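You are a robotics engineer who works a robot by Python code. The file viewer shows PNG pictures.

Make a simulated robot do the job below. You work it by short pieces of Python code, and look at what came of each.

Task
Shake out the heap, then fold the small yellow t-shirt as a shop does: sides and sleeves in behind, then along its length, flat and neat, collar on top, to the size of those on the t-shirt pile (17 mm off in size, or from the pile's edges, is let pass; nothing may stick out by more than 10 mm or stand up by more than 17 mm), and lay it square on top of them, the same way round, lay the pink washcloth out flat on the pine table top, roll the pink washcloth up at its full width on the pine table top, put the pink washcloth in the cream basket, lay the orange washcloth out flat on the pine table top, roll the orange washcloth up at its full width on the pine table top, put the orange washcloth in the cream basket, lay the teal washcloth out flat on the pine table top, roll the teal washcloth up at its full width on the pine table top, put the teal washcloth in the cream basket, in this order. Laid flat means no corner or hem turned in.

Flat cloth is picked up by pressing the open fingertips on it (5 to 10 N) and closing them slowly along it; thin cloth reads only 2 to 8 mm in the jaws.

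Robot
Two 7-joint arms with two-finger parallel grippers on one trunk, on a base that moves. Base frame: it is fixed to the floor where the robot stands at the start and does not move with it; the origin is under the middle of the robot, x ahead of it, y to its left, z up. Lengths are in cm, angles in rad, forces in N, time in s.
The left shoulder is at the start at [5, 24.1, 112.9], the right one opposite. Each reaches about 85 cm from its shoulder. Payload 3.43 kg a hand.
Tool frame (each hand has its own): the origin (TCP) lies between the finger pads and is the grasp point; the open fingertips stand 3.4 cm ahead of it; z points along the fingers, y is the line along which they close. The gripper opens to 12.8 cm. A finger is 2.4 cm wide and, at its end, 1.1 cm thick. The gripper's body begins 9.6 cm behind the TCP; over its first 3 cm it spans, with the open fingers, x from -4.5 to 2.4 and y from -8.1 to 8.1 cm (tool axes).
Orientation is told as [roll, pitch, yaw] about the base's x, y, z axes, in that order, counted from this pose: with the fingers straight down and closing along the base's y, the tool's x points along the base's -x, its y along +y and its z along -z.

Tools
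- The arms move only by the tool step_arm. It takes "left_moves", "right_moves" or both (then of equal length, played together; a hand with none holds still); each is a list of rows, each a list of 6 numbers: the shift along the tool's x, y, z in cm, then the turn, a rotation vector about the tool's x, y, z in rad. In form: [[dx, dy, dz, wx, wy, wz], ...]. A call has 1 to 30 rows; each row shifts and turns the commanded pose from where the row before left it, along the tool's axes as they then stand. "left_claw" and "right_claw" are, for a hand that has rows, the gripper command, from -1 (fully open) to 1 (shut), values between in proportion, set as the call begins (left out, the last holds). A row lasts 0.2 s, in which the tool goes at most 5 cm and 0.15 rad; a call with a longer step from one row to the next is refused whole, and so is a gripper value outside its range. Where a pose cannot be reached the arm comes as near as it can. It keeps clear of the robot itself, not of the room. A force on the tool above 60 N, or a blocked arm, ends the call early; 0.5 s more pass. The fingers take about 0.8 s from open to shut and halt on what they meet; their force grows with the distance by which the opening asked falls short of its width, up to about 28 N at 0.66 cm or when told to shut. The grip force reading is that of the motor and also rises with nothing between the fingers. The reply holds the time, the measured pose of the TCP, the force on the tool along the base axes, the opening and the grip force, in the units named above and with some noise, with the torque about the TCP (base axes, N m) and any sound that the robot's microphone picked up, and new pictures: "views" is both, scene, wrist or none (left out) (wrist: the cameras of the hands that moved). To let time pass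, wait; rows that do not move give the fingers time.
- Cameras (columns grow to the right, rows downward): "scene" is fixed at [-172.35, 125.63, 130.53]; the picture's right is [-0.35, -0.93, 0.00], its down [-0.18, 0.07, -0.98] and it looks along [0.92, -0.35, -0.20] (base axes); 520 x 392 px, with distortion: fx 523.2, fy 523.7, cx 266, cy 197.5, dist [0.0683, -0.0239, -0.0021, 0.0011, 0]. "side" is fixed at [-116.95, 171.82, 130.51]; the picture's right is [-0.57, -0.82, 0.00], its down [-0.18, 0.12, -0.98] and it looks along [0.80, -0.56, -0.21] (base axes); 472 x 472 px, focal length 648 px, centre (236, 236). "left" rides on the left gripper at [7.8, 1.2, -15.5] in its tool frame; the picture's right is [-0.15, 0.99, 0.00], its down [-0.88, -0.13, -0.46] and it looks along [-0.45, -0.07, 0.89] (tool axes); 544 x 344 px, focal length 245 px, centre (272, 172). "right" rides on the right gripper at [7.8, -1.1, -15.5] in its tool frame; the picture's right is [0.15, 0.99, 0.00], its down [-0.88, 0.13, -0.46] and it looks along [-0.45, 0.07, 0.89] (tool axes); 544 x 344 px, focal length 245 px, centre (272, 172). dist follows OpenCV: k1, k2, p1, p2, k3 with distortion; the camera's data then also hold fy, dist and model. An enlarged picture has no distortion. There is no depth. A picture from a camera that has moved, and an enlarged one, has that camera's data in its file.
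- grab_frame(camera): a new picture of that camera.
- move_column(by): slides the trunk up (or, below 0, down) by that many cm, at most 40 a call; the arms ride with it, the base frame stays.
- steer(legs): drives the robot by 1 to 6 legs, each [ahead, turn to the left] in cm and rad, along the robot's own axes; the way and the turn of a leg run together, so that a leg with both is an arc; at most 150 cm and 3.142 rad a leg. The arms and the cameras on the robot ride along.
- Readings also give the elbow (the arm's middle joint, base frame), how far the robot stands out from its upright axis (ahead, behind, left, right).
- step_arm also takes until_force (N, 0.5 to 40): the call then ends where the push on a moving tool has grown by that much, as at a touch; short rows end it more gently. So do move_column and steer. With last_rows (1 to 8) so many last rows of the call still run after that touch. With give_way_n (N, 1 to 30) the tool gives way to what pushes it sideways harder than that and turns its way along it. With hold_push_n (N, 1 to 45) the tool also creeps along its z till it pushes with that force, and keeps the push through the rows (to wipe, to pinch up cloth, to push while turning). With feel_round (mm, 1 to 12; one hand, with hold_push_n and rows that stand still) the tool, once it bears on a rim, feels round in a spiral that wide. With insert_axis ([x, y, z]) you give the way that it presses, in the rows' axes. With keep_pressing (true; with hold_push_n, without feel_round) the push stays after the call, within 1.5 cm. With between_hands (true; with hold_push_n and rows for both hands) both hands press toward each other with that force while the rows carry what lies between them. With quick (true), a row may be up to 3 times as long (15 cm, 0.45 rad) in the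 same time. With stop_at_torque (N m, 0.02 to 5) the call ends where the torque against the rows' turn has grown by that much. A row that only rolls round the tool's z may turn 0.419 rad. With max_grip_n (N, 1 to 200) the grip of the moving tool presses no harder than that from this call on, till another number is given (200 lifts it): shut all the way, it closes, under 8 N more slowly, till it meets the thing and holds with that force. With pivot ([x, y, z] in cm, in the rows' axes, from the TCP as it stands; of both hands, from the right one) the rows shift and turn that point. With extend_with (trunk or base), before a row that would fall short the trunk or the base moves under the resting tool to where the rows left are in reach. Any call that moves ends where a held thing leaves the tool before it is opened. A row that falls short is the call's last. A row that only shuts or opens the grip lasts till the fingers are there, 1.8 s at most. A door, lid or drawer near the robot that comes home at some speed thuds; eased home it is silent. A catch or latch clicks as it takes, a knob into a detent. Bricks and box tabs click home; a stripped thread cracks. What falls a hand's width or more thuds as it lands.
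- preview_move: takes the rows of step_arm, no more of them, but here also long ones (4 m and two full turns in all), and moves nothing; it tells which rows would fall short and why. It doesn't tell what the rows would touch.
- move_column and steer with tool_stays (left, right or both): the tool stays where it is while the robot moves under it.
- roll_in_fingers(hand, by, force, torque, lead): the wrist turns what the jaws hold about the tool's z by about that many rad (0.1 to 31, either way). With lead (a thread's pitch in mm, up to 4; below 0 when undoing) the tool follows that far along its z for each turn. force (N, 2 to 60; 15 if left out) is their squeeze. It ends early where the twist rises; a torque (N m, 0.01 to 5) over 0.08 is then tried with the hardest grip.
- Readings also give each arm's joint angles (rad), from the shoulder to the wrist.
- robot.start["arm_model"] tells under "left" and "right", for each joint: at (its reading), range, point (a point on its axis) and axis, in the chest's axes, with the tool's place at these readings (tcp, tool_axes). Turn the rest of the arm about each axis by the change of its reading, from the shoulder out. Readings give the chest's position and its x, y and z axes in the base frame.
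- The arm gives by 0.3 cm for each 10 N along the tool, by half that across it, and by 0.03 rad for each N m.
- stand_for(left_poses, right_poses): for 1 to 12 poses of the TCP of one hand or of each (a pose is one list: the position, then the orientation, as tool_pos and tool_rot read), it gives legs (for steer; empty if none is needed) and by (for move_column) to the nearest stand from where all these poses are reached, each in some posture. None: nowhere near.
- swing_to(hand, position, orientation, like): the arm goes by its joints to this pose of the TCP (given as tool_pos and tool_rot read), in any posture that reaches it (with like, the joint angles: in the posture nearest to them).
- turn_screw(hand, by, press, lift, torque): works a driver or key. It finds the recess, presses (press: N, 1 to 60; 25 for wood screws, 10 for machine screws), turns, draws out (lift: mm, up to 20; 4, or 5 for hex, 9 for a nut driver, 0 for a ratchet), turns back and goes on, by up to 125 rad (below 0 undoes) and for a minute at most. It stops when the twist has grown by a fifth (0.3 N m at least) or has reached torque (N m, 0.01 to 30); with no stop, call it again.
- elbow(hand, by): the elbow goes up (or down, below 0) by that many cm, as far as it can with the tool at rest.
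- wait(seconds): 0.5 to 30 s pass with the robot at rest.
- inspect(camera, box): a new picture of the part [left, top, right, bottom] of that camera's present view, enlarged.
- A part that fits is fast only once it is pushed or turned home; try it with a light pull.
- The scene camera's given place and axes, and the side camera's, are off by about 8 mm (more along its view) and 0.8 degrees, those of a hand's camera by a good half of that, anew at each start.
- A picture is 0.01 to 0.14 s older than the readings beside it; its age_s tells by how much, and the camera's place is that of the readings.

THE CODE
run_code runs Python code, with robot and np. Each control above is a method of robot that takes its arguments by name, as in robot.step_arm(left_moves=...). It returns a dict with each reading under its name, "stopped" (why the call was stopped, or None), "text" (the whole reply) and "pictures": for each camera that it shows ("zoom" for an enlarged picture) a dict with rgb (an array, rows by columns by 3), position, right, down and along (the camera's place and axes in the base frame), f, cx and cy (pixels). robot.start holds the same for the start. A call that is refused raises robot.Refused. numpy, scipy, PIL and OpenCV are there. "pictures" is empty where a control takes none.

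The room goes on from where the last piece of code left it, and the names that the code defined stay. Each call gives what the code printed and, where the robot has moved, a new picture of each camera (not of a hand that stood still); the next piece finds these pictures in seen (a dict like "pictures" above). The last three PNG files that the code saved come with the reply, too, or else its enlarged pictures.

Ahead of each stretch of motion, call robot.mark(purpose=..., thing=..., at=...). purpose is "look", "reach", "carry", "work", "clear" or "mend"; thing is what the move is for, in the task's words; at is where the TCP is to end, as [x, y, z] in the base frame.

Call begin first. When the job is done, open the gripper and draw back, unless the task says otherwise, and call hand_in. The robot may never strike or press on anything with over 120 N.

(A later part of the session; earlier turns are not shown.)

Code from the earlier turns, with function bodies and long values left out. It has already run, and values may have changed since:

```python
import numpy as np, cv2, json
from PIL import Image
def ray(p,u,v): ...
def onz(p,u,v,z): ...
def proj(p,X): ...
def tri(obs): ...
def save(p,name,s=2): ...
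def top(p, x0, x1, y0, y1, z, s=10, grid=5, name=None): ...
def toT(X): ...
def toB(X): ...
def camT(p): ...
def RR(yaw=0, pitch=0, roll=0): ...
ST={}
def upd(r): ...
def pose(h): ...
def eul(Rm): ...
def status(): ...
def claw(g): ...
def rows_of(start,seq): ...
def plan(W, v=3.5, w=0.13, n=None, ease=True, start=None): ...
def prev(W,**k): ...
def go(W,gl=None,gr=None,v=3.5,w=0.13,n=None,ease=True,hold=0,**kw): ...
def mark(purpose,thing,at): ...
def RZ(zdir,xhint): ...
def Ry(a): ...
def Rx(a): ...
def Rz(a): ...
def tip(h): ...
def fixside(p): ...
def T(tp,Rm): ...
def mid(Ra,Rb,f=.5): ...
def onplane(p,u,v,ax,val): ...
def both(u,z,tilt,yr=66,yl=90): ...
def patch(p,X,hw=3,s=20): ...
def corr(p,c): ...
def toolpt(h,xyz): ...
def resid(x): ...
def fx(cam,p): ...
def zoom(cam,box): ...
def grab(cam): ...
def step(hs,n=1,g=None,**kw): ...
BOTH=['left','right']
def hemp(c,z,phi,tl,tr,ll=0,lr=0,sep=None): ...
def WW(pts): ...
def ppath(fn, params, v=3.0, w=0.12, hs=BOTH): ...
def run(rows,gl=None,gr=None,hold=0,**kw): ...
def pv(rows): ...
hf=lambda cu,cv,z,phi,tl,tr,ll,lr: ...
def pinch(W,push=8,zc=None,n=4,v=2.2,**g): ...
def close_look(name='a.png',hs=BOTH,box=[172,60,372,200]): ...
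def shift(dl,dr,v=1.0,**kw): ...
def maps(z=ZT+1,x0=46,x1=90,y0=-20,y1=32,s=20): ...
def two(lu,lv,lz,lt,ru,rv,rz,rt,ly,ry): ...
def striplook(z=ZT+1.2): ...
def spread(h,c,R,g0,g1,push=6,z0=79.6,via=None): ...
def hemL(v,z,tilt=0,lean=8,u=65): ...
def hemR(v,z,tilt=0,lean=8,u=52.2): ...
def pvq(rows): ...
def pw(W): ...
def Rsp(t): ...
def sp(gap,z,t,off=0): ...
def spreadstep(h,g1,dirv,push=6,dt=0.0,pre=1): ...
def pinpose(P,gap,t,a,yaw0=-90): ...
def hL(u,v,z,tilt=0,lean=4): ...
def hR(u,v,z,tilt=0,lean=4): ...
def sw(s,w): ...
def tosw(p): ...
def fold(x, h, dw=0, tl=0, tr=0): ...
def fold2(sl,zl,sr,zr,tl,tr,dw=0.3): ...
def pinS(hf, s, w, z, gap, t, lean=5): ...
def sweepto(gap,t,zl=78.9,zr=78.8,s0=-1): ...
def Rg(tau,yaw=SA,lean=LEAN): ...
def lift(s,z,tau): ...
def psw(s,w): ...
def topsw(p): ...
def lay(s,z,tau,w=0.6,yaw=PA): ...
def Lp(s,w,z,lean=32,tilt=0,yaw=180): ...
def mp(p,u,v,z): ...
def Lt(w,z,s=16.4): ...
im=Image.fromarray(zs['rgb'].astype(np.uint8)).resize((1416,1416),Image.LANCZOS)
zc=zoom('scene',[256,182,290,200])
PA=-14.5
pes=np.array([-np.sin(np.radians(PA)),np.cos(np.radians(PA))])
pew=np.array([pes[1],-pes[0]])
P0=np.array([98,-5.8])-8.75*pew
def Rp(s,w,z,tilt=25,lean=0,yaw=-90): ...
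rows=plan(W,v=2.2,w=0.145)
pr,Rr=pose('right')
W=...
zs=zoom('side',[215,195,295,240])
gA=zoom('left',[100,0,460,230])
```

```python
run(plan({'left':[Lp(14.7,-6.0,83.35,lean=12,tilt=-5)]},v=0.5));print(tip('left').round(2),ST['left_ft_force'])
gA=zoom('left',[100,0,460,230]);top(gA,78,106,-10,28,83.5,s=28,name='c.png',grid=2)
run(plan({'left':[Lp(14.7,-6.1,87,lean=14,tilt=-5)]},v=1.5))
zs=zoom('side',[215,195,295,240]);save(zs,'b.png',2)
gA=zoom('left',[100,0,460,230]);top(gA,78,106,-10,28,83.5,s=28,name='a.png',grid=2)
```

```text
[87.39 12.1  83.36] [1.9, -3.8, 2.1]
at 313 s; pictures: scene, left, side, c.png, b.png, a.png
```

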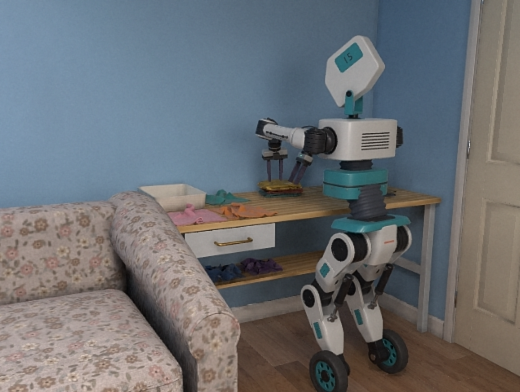

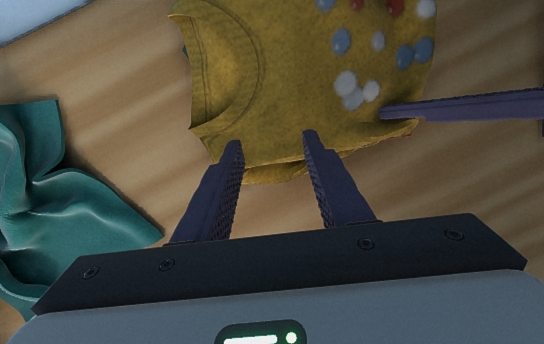

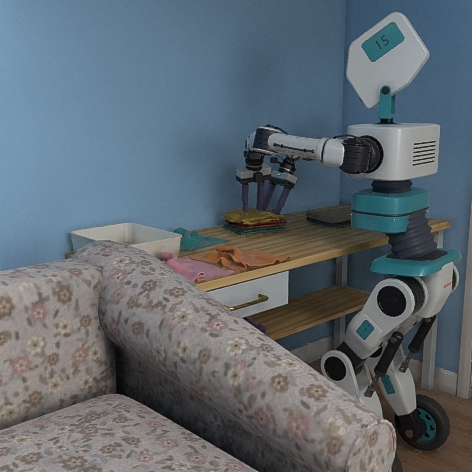

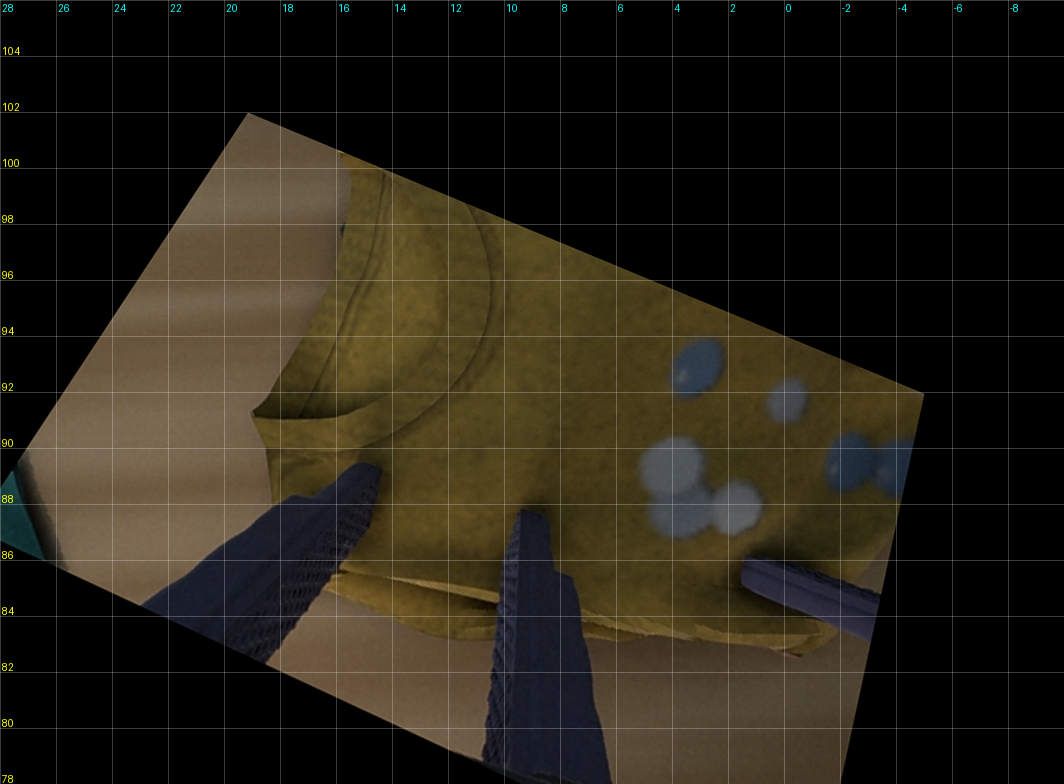

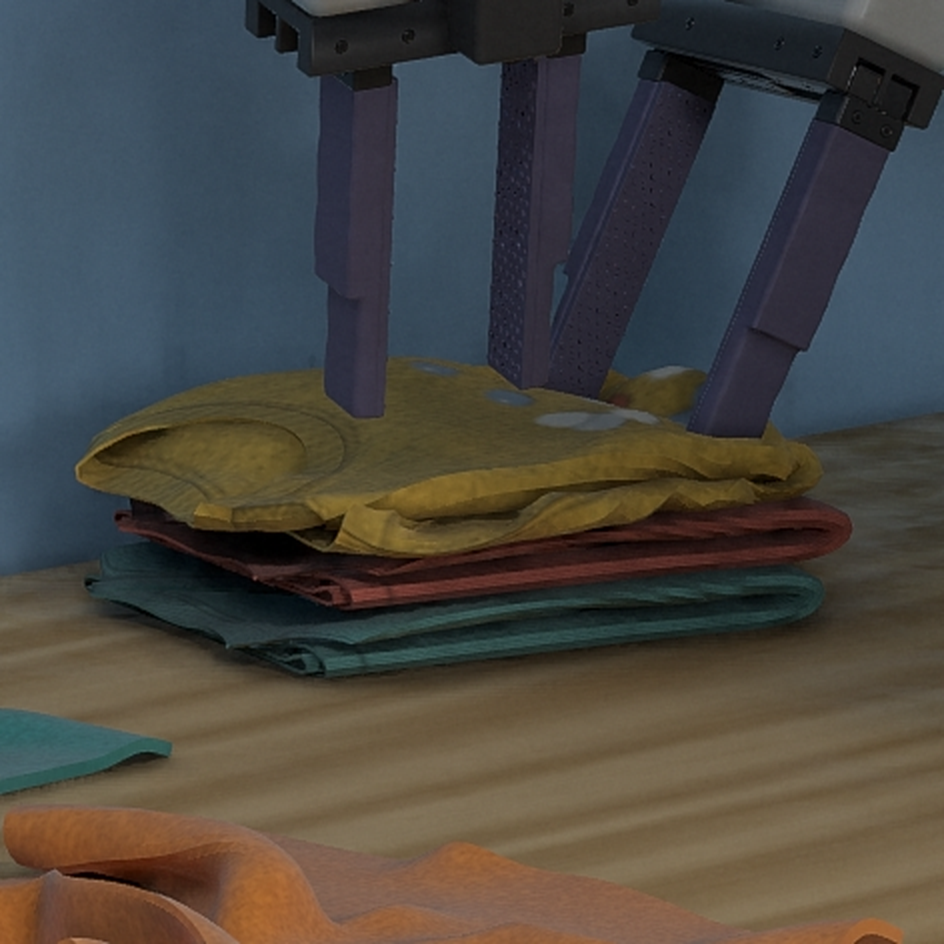

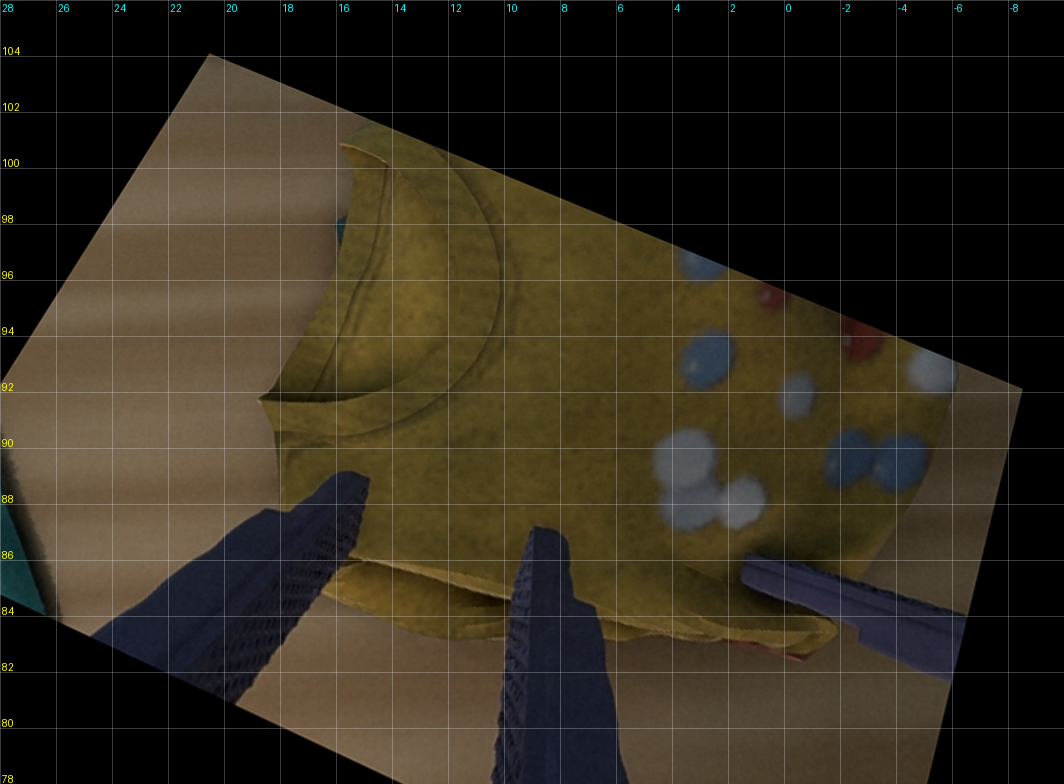

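```python
PA=-12;pes=np.array([-np.sin(np.radians(PA)),np.cos(np.radians(PA))]);pew=np.array([pes[1],-pes[0]])
P0=np.array([81.95,-3.2])+8.6*pew;print(P0,topsw([85.2,12.3]),topsw([83.3,12.5]))
def wedge(w,z,s=15.8,lean=62,gap=5):
    R_=Rz(PA)@Ry(-lean)@RR(90);Y=Rz(PA)@Ry(-lean)@np.array([1.,0,0])
    return T(np.r_[psw(s,w),z]+(gap/2+1.1)*Y,R_)
mark('mend','small yellow t-shirt',[85,12,86.7])
W={'left':[T([84,13,89],Rz(PA)@Ry(-35)@RR(135)),wedge(-13,85.5),wedge(-10.3,82.9),wedge(-9.6,82.1)]}
rows=plan(W,v=2.0,w=0.145)
if pv(rows):
    run(rows,hold=1);print(tip('left').round(2),ST['left_ft_force'],ST['right_ft_force'])
    save(zoom('left',[150,40,400,220]),'a.png',2)
    zs=zoom('side',[222,200,282,240]);save(zs,'b.png',2)
    gR=zoom('right',[100,0,400,190]);top(gR,78,106,-10,22,83.3,s=28,name='c.png',grid=2)
```

```text
[90.36 -4.99] [15.84 -8.64] [ 15.64 -10.54]
17 rows: left hand would fall short: row 14, 15, 16 (row 14: joint 5 at its end (1 is at the shoulder); short by 0.4 cm and 0.07 rad; another posture of the arm reaches the last pose; with extend_with the robot looks for a place from which the rows are in reach)
at 313 s; pictures: scene, side
```

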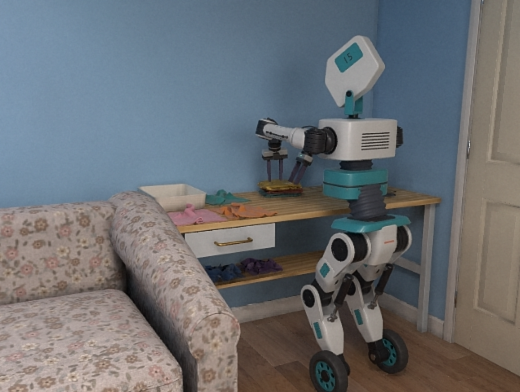

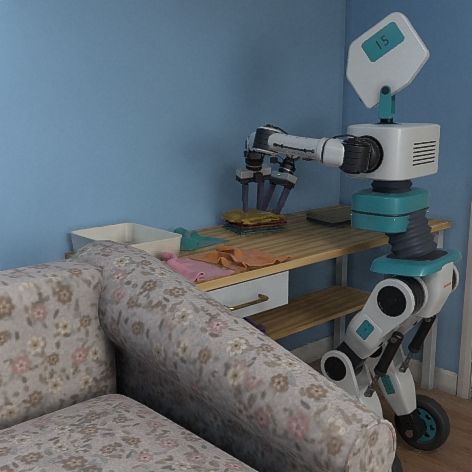

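```python
def wedge(w,z,s=15.8,lean=62,gap=5,az=0,yaw=90):
    Q=Rz(PA+az)@Ry(-lean);R_=Q@RR(yaw);Y=Q@np.array([1.,0,0])
    return T(np.r_[psw(s,w),z]+(gap/2+1.1)*Y,R_)
for lean,az,yaw in [(62,-10,90),(62,-18,90),(56,0,90),(56,-10,90),(52,0,90),(62,0,270),(62,-10,270)]:
    k=dict(lean=lean,az=az,yaw=yaw)
    W={'left':[T([84,13,89],Rz(PA)@Ry(-35)@RR(135 if yaw==90 else 225)),wedge(-13,85.5,**k),wedge(-10.3,82.9,**k),wedge(-9.6,82.1,**k),wedge(-5.9,82.1,**k)]}
    print(k,pvq(plan(W,v=2.0,w=0.145)))
```

```text
{'lean': 62, 'az': -10, 'yaw': 90} OK
{'lean': 62, 'az': -18, 'yaw': 90} OK
{'lean': 56, 'az': 0, 'yaw': 90} OK
{'lean': 56, 'az': -10, 'yaw': 90} OK
{'lean': 52, 'az': 0, 'yaw': 90} OK
{'lean': 62, 'az': 0, 'yaw': 270} left hand would fall short: row 14, 16 (row 14: joint 5, 7 at its end (1 is at the shoulder); short by 0.5 cm and 0.087 rad; another posture of the arm reaches the last p
{'lean': 62, 'az': -10, 'yaw': 270} left hand would fall short: row 15 (row 15: joint 5 at its end (1 is at the shoulder); short by 0.6 cm and 0.0 rad; another posture of the arm reaches the last pose; with
at 313 s; pictures: scene, side
```

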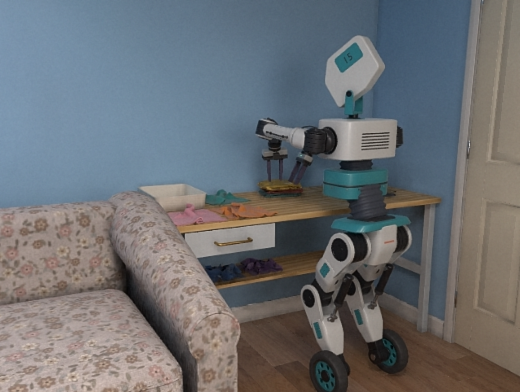

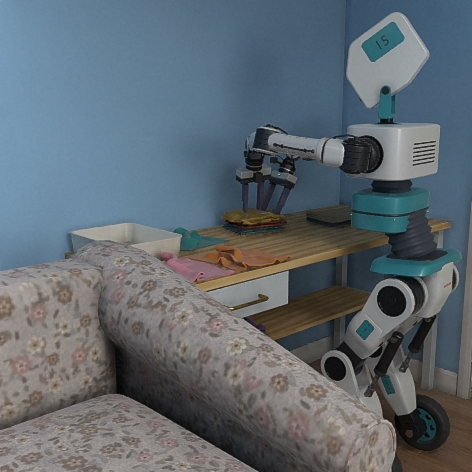

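```python
k=dict(lean=61,az=-10,yaw=90)
W={'left':[T([84,13,89],Rz(PA)@Ry(-35)@RR(135)),wedge(-13,85.5,**k),wedge(-10.3,82.9,**k),wedge(-9.6,82.1,**k)]}
rows=plan(W,v=2.0,w=0.145)
if pv(rows):
    run(rows,hold=1);print(tip('left').round(2),ST['left_ft_force'],ST['right_ft_force'])
    save(zoom('left',[150,40,400,220]),'a.png',2)
    zs=zoom('side',[222,200,282,240]);save(zs,'b.png',2)
    gR=zoom('right',[100,0,400,190]);top(gR,78,106,-10,22,83.3,s=28,name='c.png',grid=2)
```

```text
17 rows: every row is in reach
[85.86 11.85 85.27] [-0.8, -1.7, -1.2] [0.1, -0.5, 6.4]
at 317 s; pictures: scene, left, side, a.png, b.png, c.png
```

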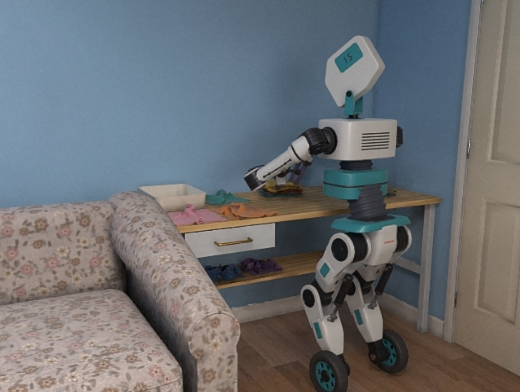

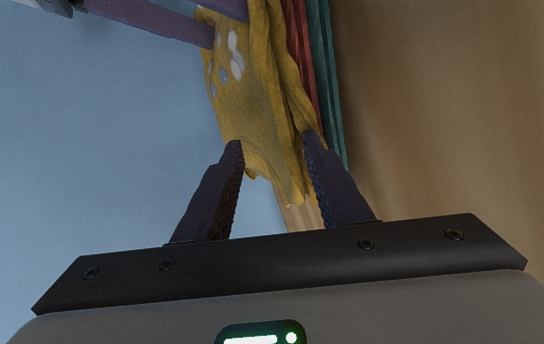

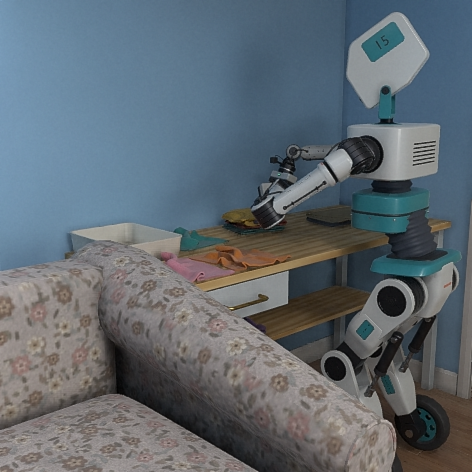

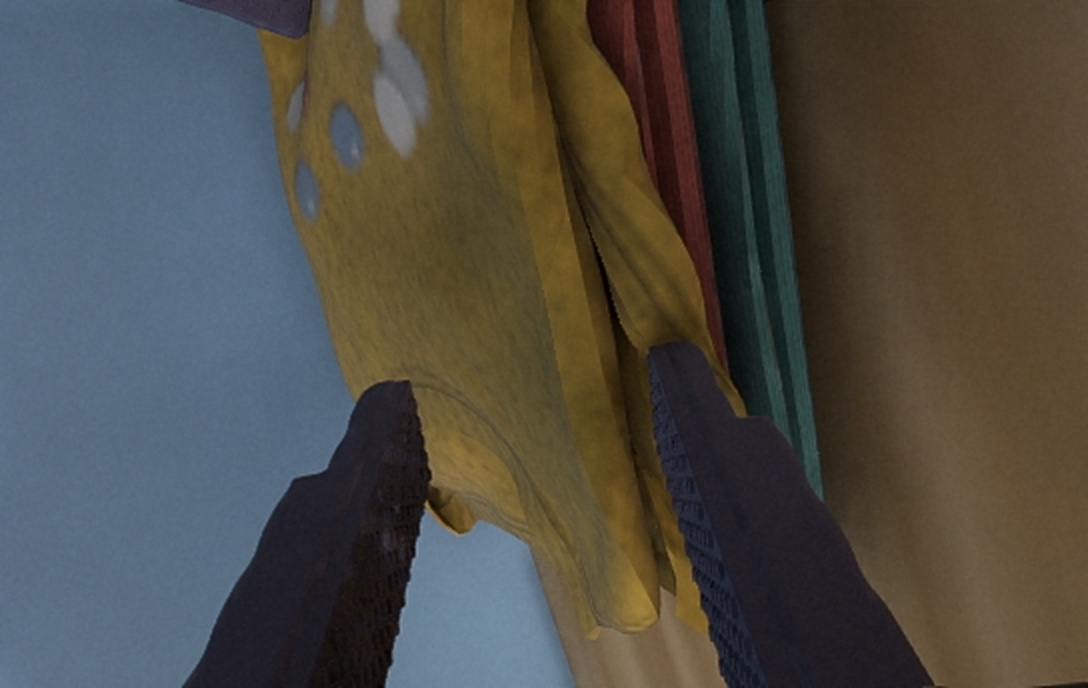

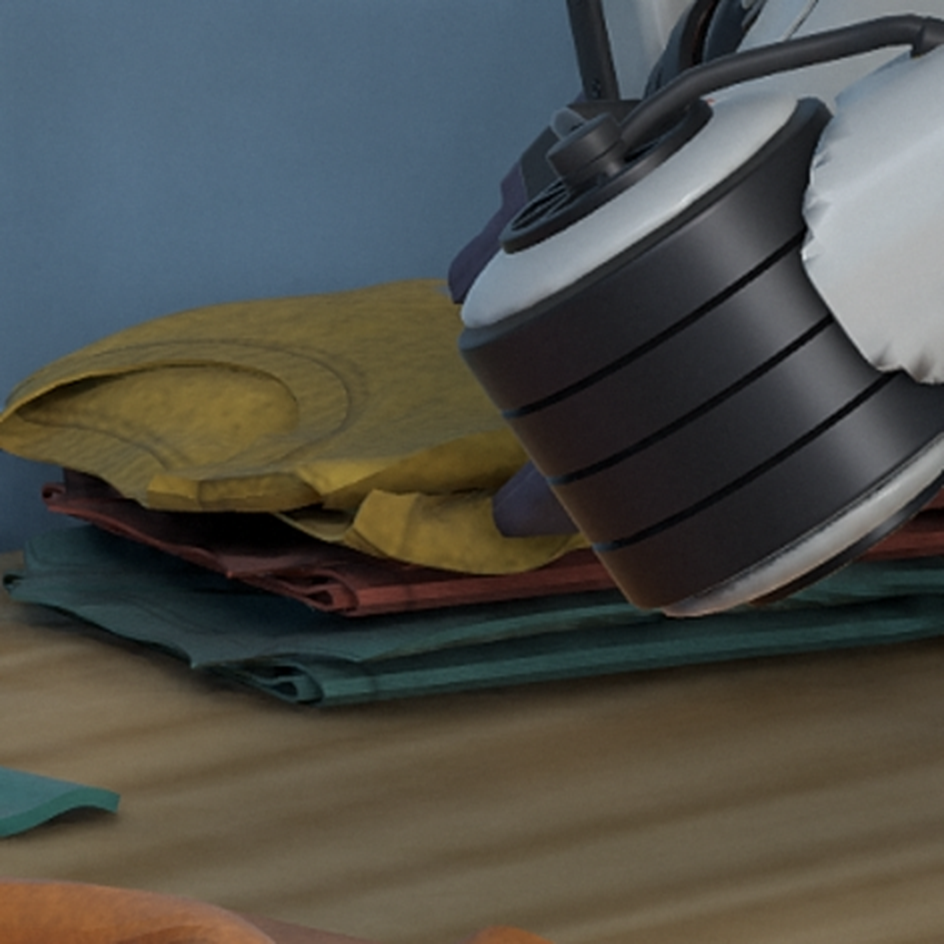

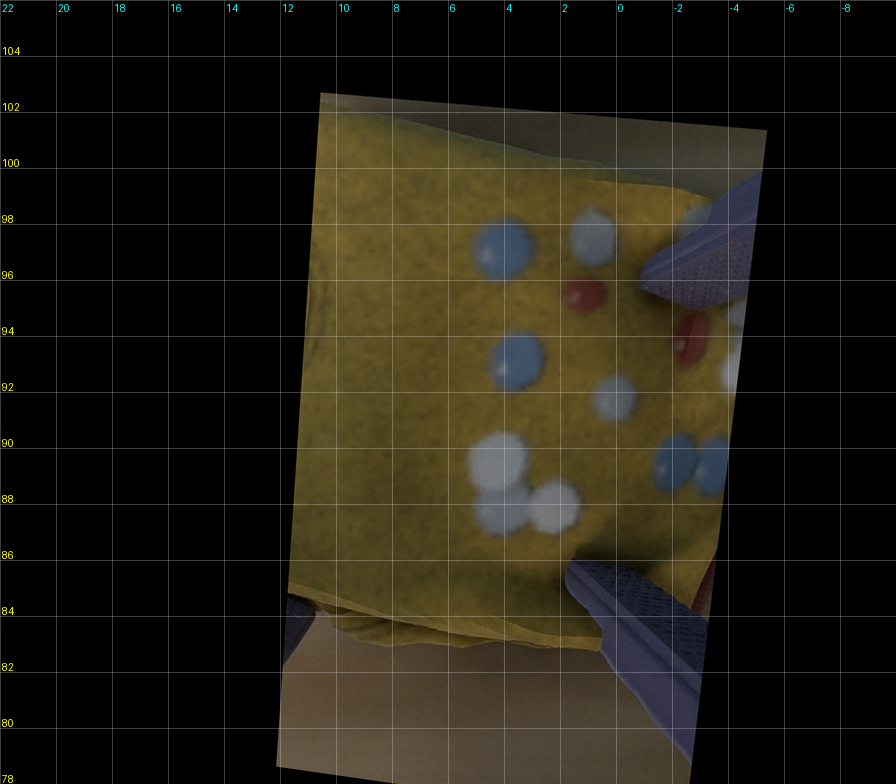

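```python
print(toT(ST['left_elbow']))
run(plan({'left':[wedge(-8.5,82.0,**k),wedge(-7.1,82.05,**k)]},v=0.55),hold=1)
print(tip('left').round(2),ST['left_ft_force'],ST['right_ft_force'])
save(zoom('left',[180,40,420,220]),'a.png',2)
zs=zoom('side',[222,200,282,240]);save(zs,'b.png',2)
```

```text
[46.07 44.6  95.4 ]
[88.23 11.39 85.21] [-3.9, -0.6, -0.7] [1.8, -1.1, 5.4]
at 319 s; pictures: scene, left, side, a.png, b.png
```

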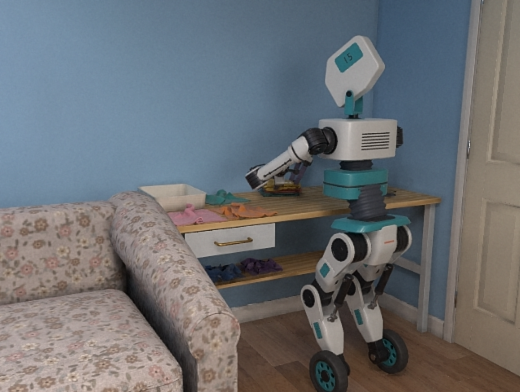

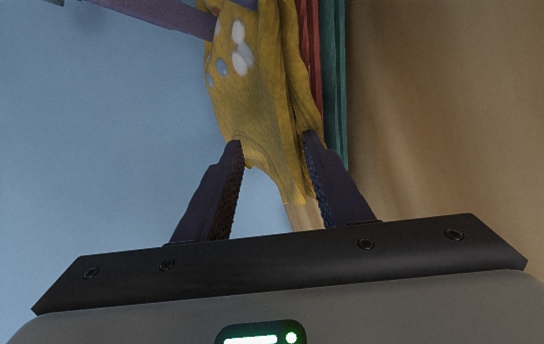

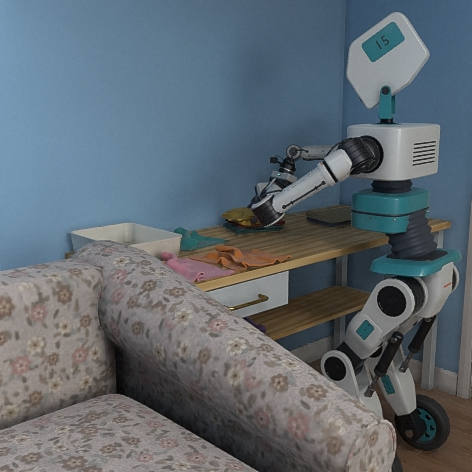

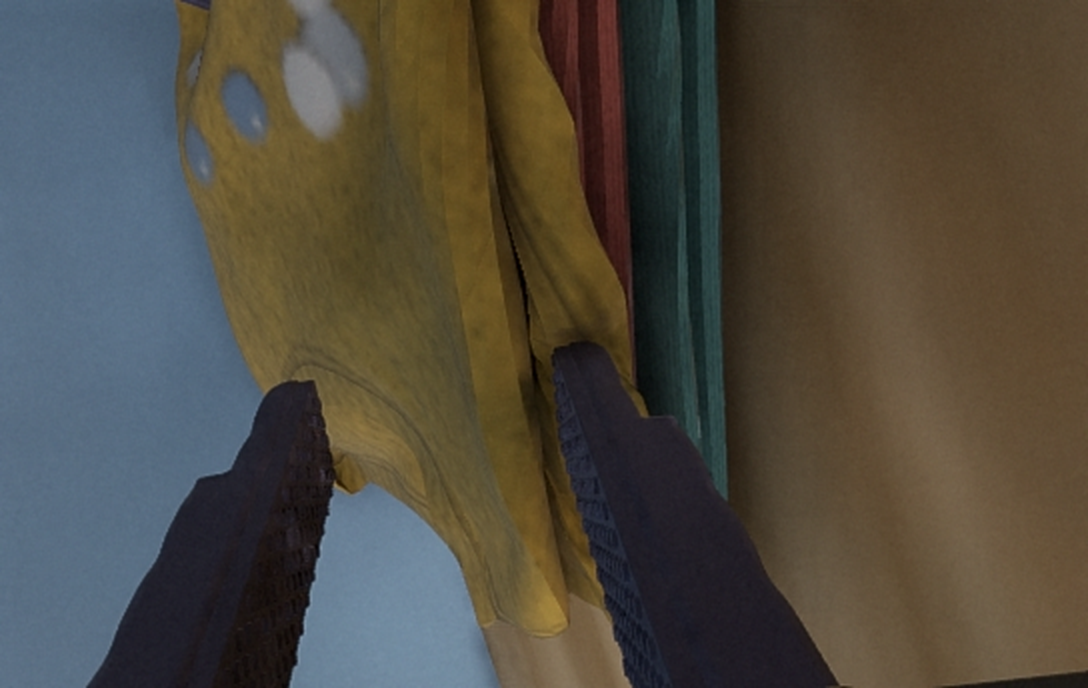

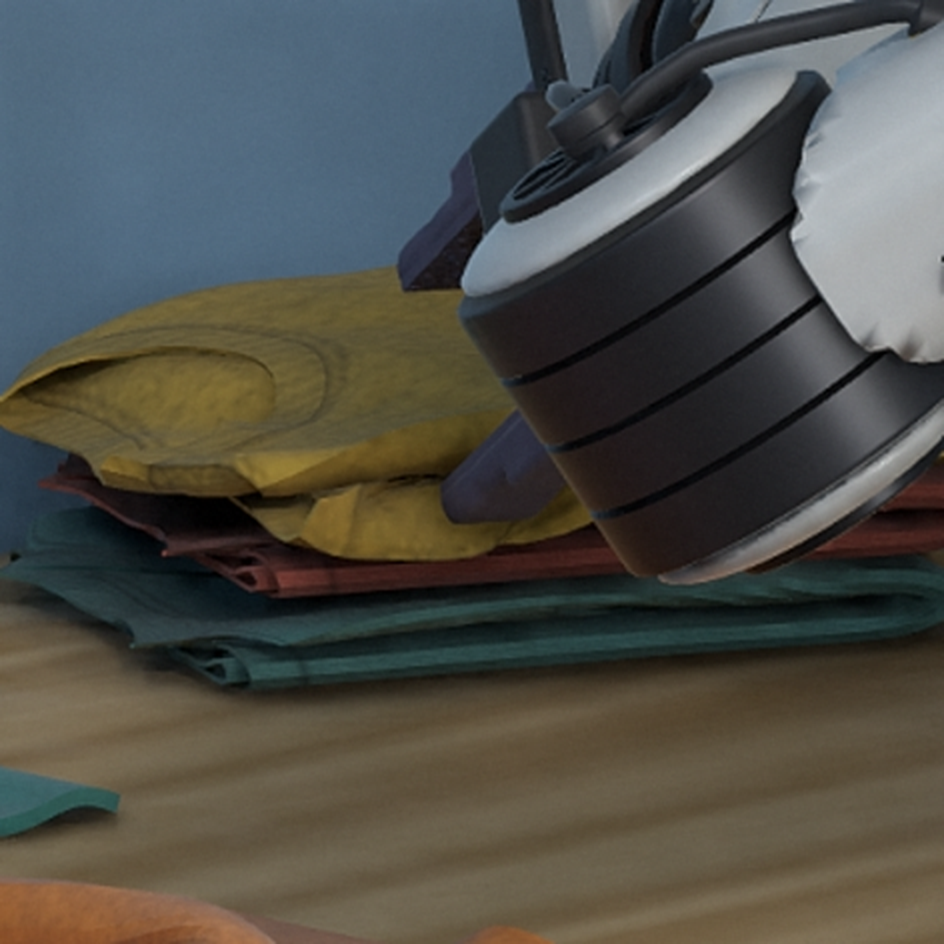

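```python
run(plan({'left':[wedge(-7.15,82.55,**k),wedge(-6.3,82.5,**k),wedge(-5.6,82.38,**k)]},v=0.5),hold=2)
print(tip('left').round(2),ST['left_ft_force'],ST['right_ft_force'])
save(zoom('left',[180,40,420,220]),'a.png',2)
zs=zoom('side',[222,200,282,240]);save(zs,'b.png',2)
```

```text
[89.92 10.83 85.66] [-0.9, -1.9, 1.1] [4.0, -1.1, 5.2]
at 320 s; pictures: scene, left, side, a.png, b.png
```

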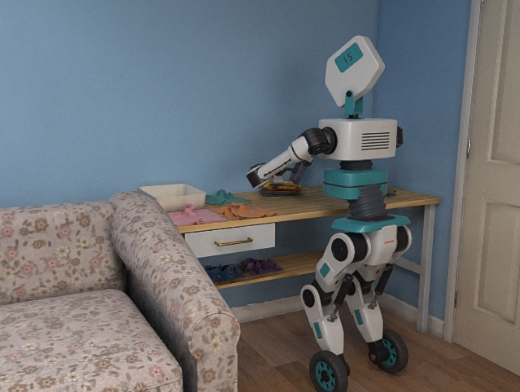

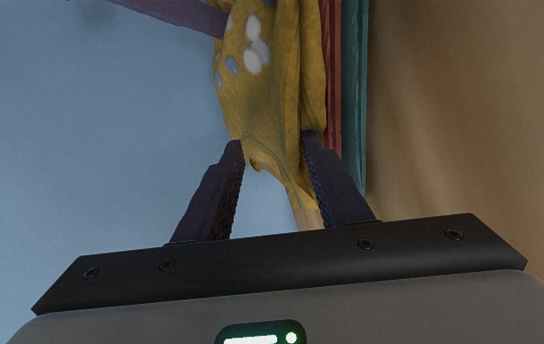

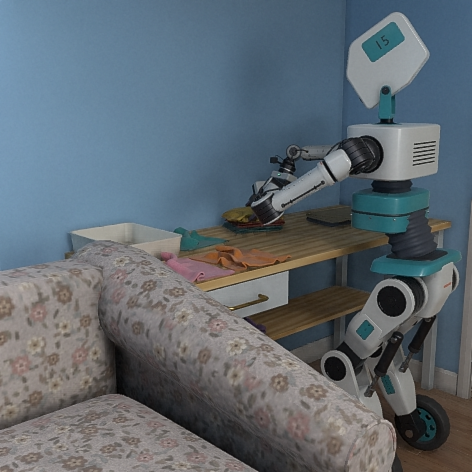

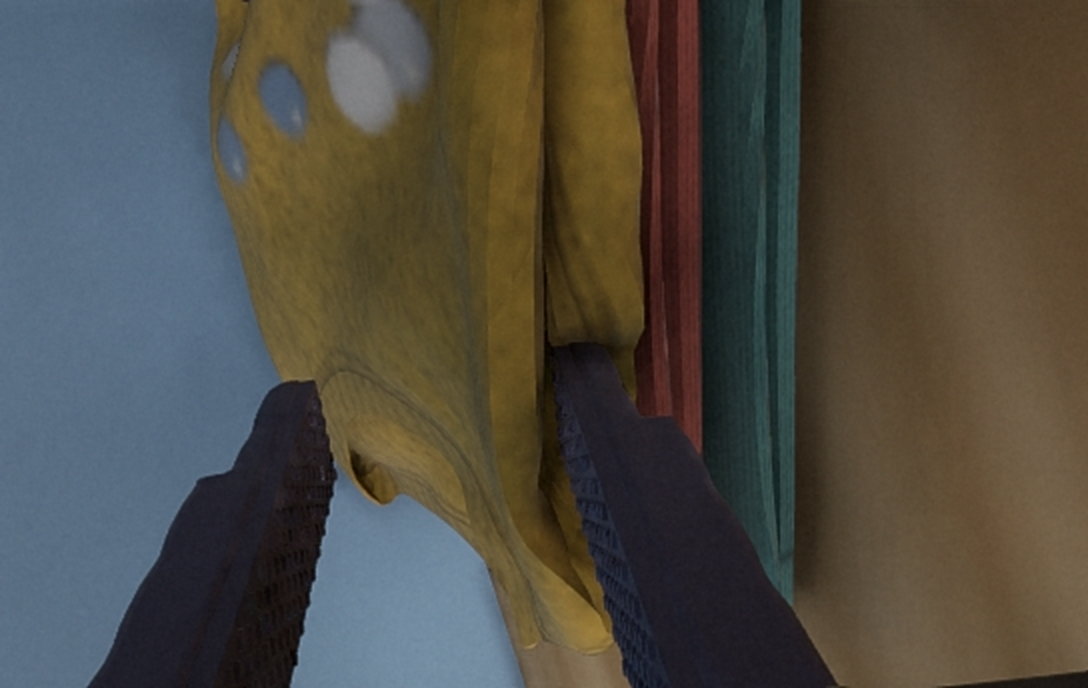

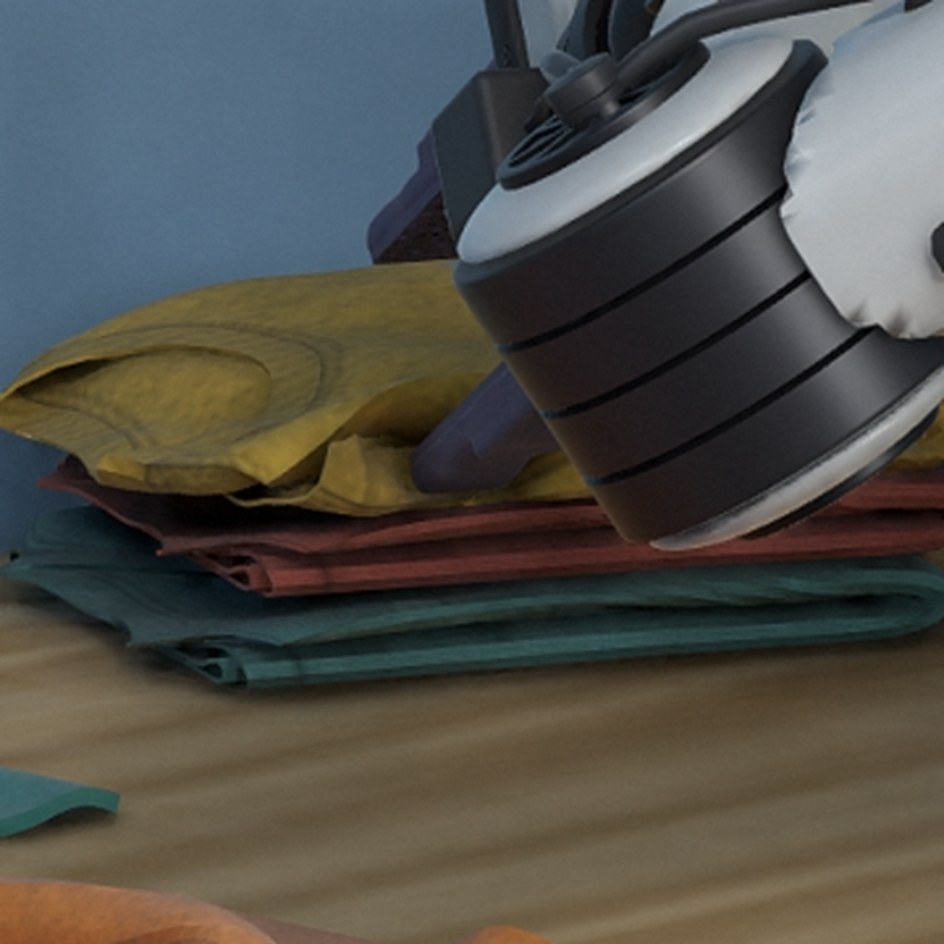

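```python
run(plan({'left':[wedge(-4.3,82.36,**k)]},v=0.5),hold=2)
print(tip('left').round(2),ST['left_ft_force'],ST['right_ft_force'])
save(zoom('left',[180,40,420,220]),'a.png',2)
zs=zoom('side',[222,200,282,240]);save(zs,'b.png',2)
gR=zoom('right',[100,0,420,230]);top(gR,78,108,-10,22,83.3,s=28,name='c.png',grid=2)
```

```text
[90.97 10.65 85.63] [-1.7, -1.6, 2.2] [3.1, -1.0, 5.3]
at 322 s; pictures: scene, left, side, a.png, b.png, c.png
```

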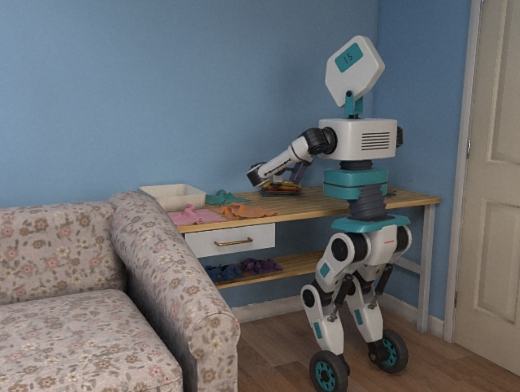

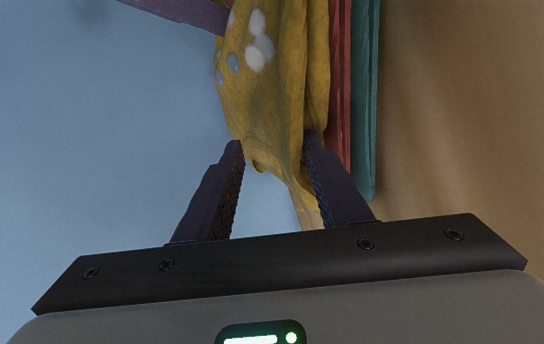

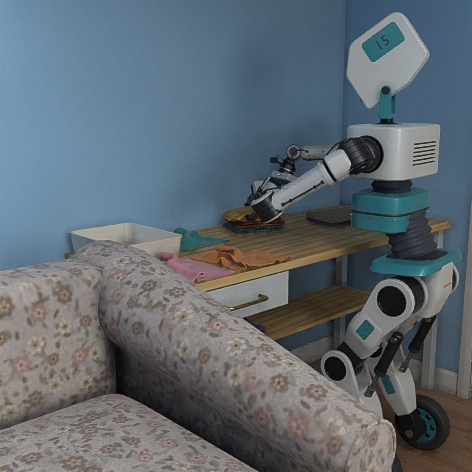

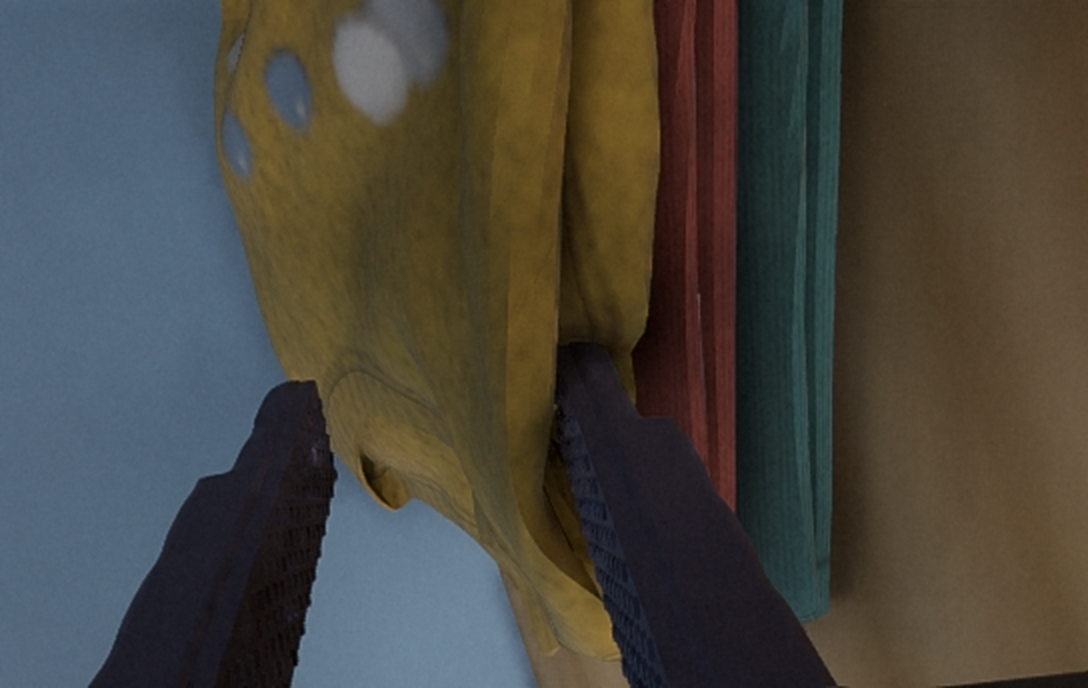

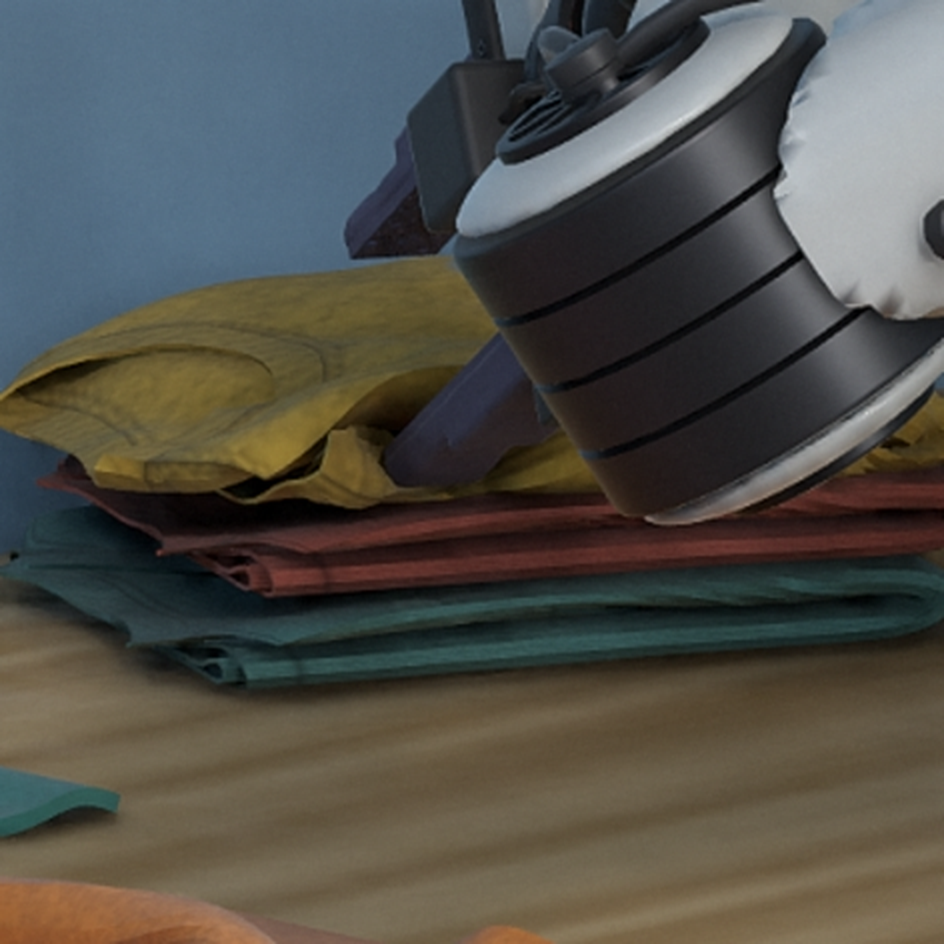

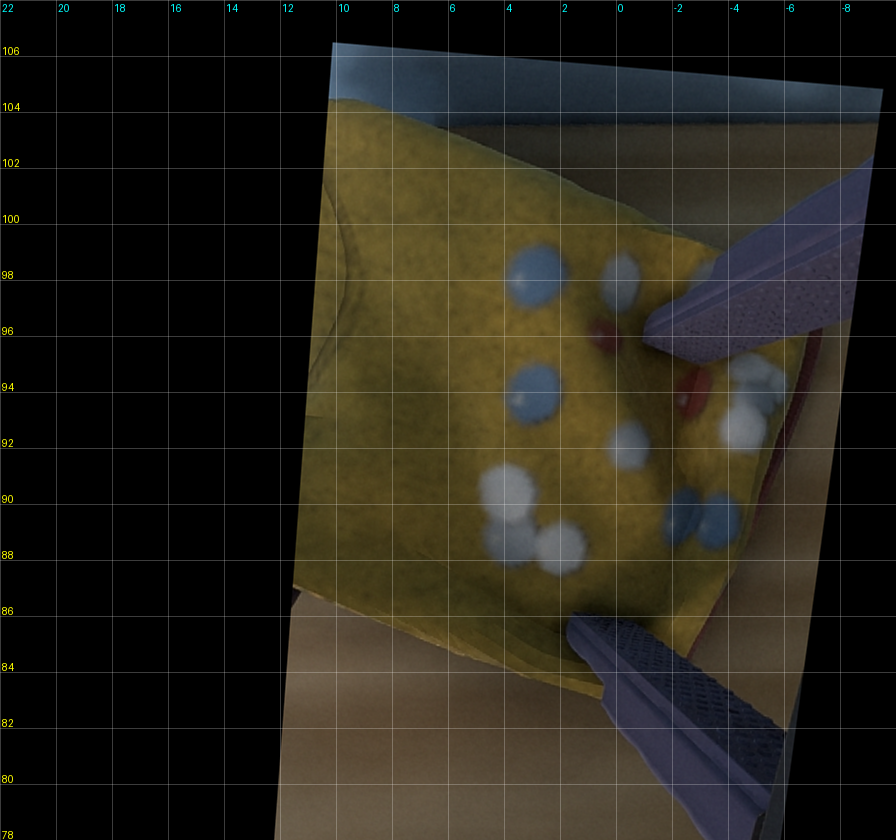

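```python
def both(a,dzr,dzl):
    ca,sa=np.cos(np.radians(a)),np.sin(np.radians(a));w_,s_=-4.5*ca-12.8*sa+0.2,-4.5*sa+12.8*ca+3
    pr,Rr=PR
    ar=max(0,a-8);tp=pr+3.4*Rr[:,2]
    return wedge(w_,82.36+dzl,s=s_,lean=61-a*0.25,az=-10+a*0.5,yaw=90),T(tp+[0,0,dzr],Rz(ar)@Rr)
PR=pose('right')
rows=ppath(both,[(0,0,0),(0.01,0.02,-0.14),(6,0.02,-0.14),(13,0.02,-0.14)],v=0.45,w=0.05)
if pv(rows):
    run(rows,hold=1)
    print(tip('left').round(2),ST['left_ft_force'],ST['right_ft_force'])
    save(zoom('left',[180,40,420,220]),'a.png',2)
    zs=zoom('side',[222,200,282,240]);save(zs,'b.png',2)
    gR=zoom('right',[100,0,420,230]);top(gR,78,108,-10,22,83.3,s=28,name='c.png',grid=2)
```

```text
9 rows: every row is in reach
[88.61 10.21 85.5 ] [5.9, -0.1, 3.6] [-0.5, -3.2, 5.3]
at 324 s; pictures: scene, right, left, side, a.png, b.png, c.png
```

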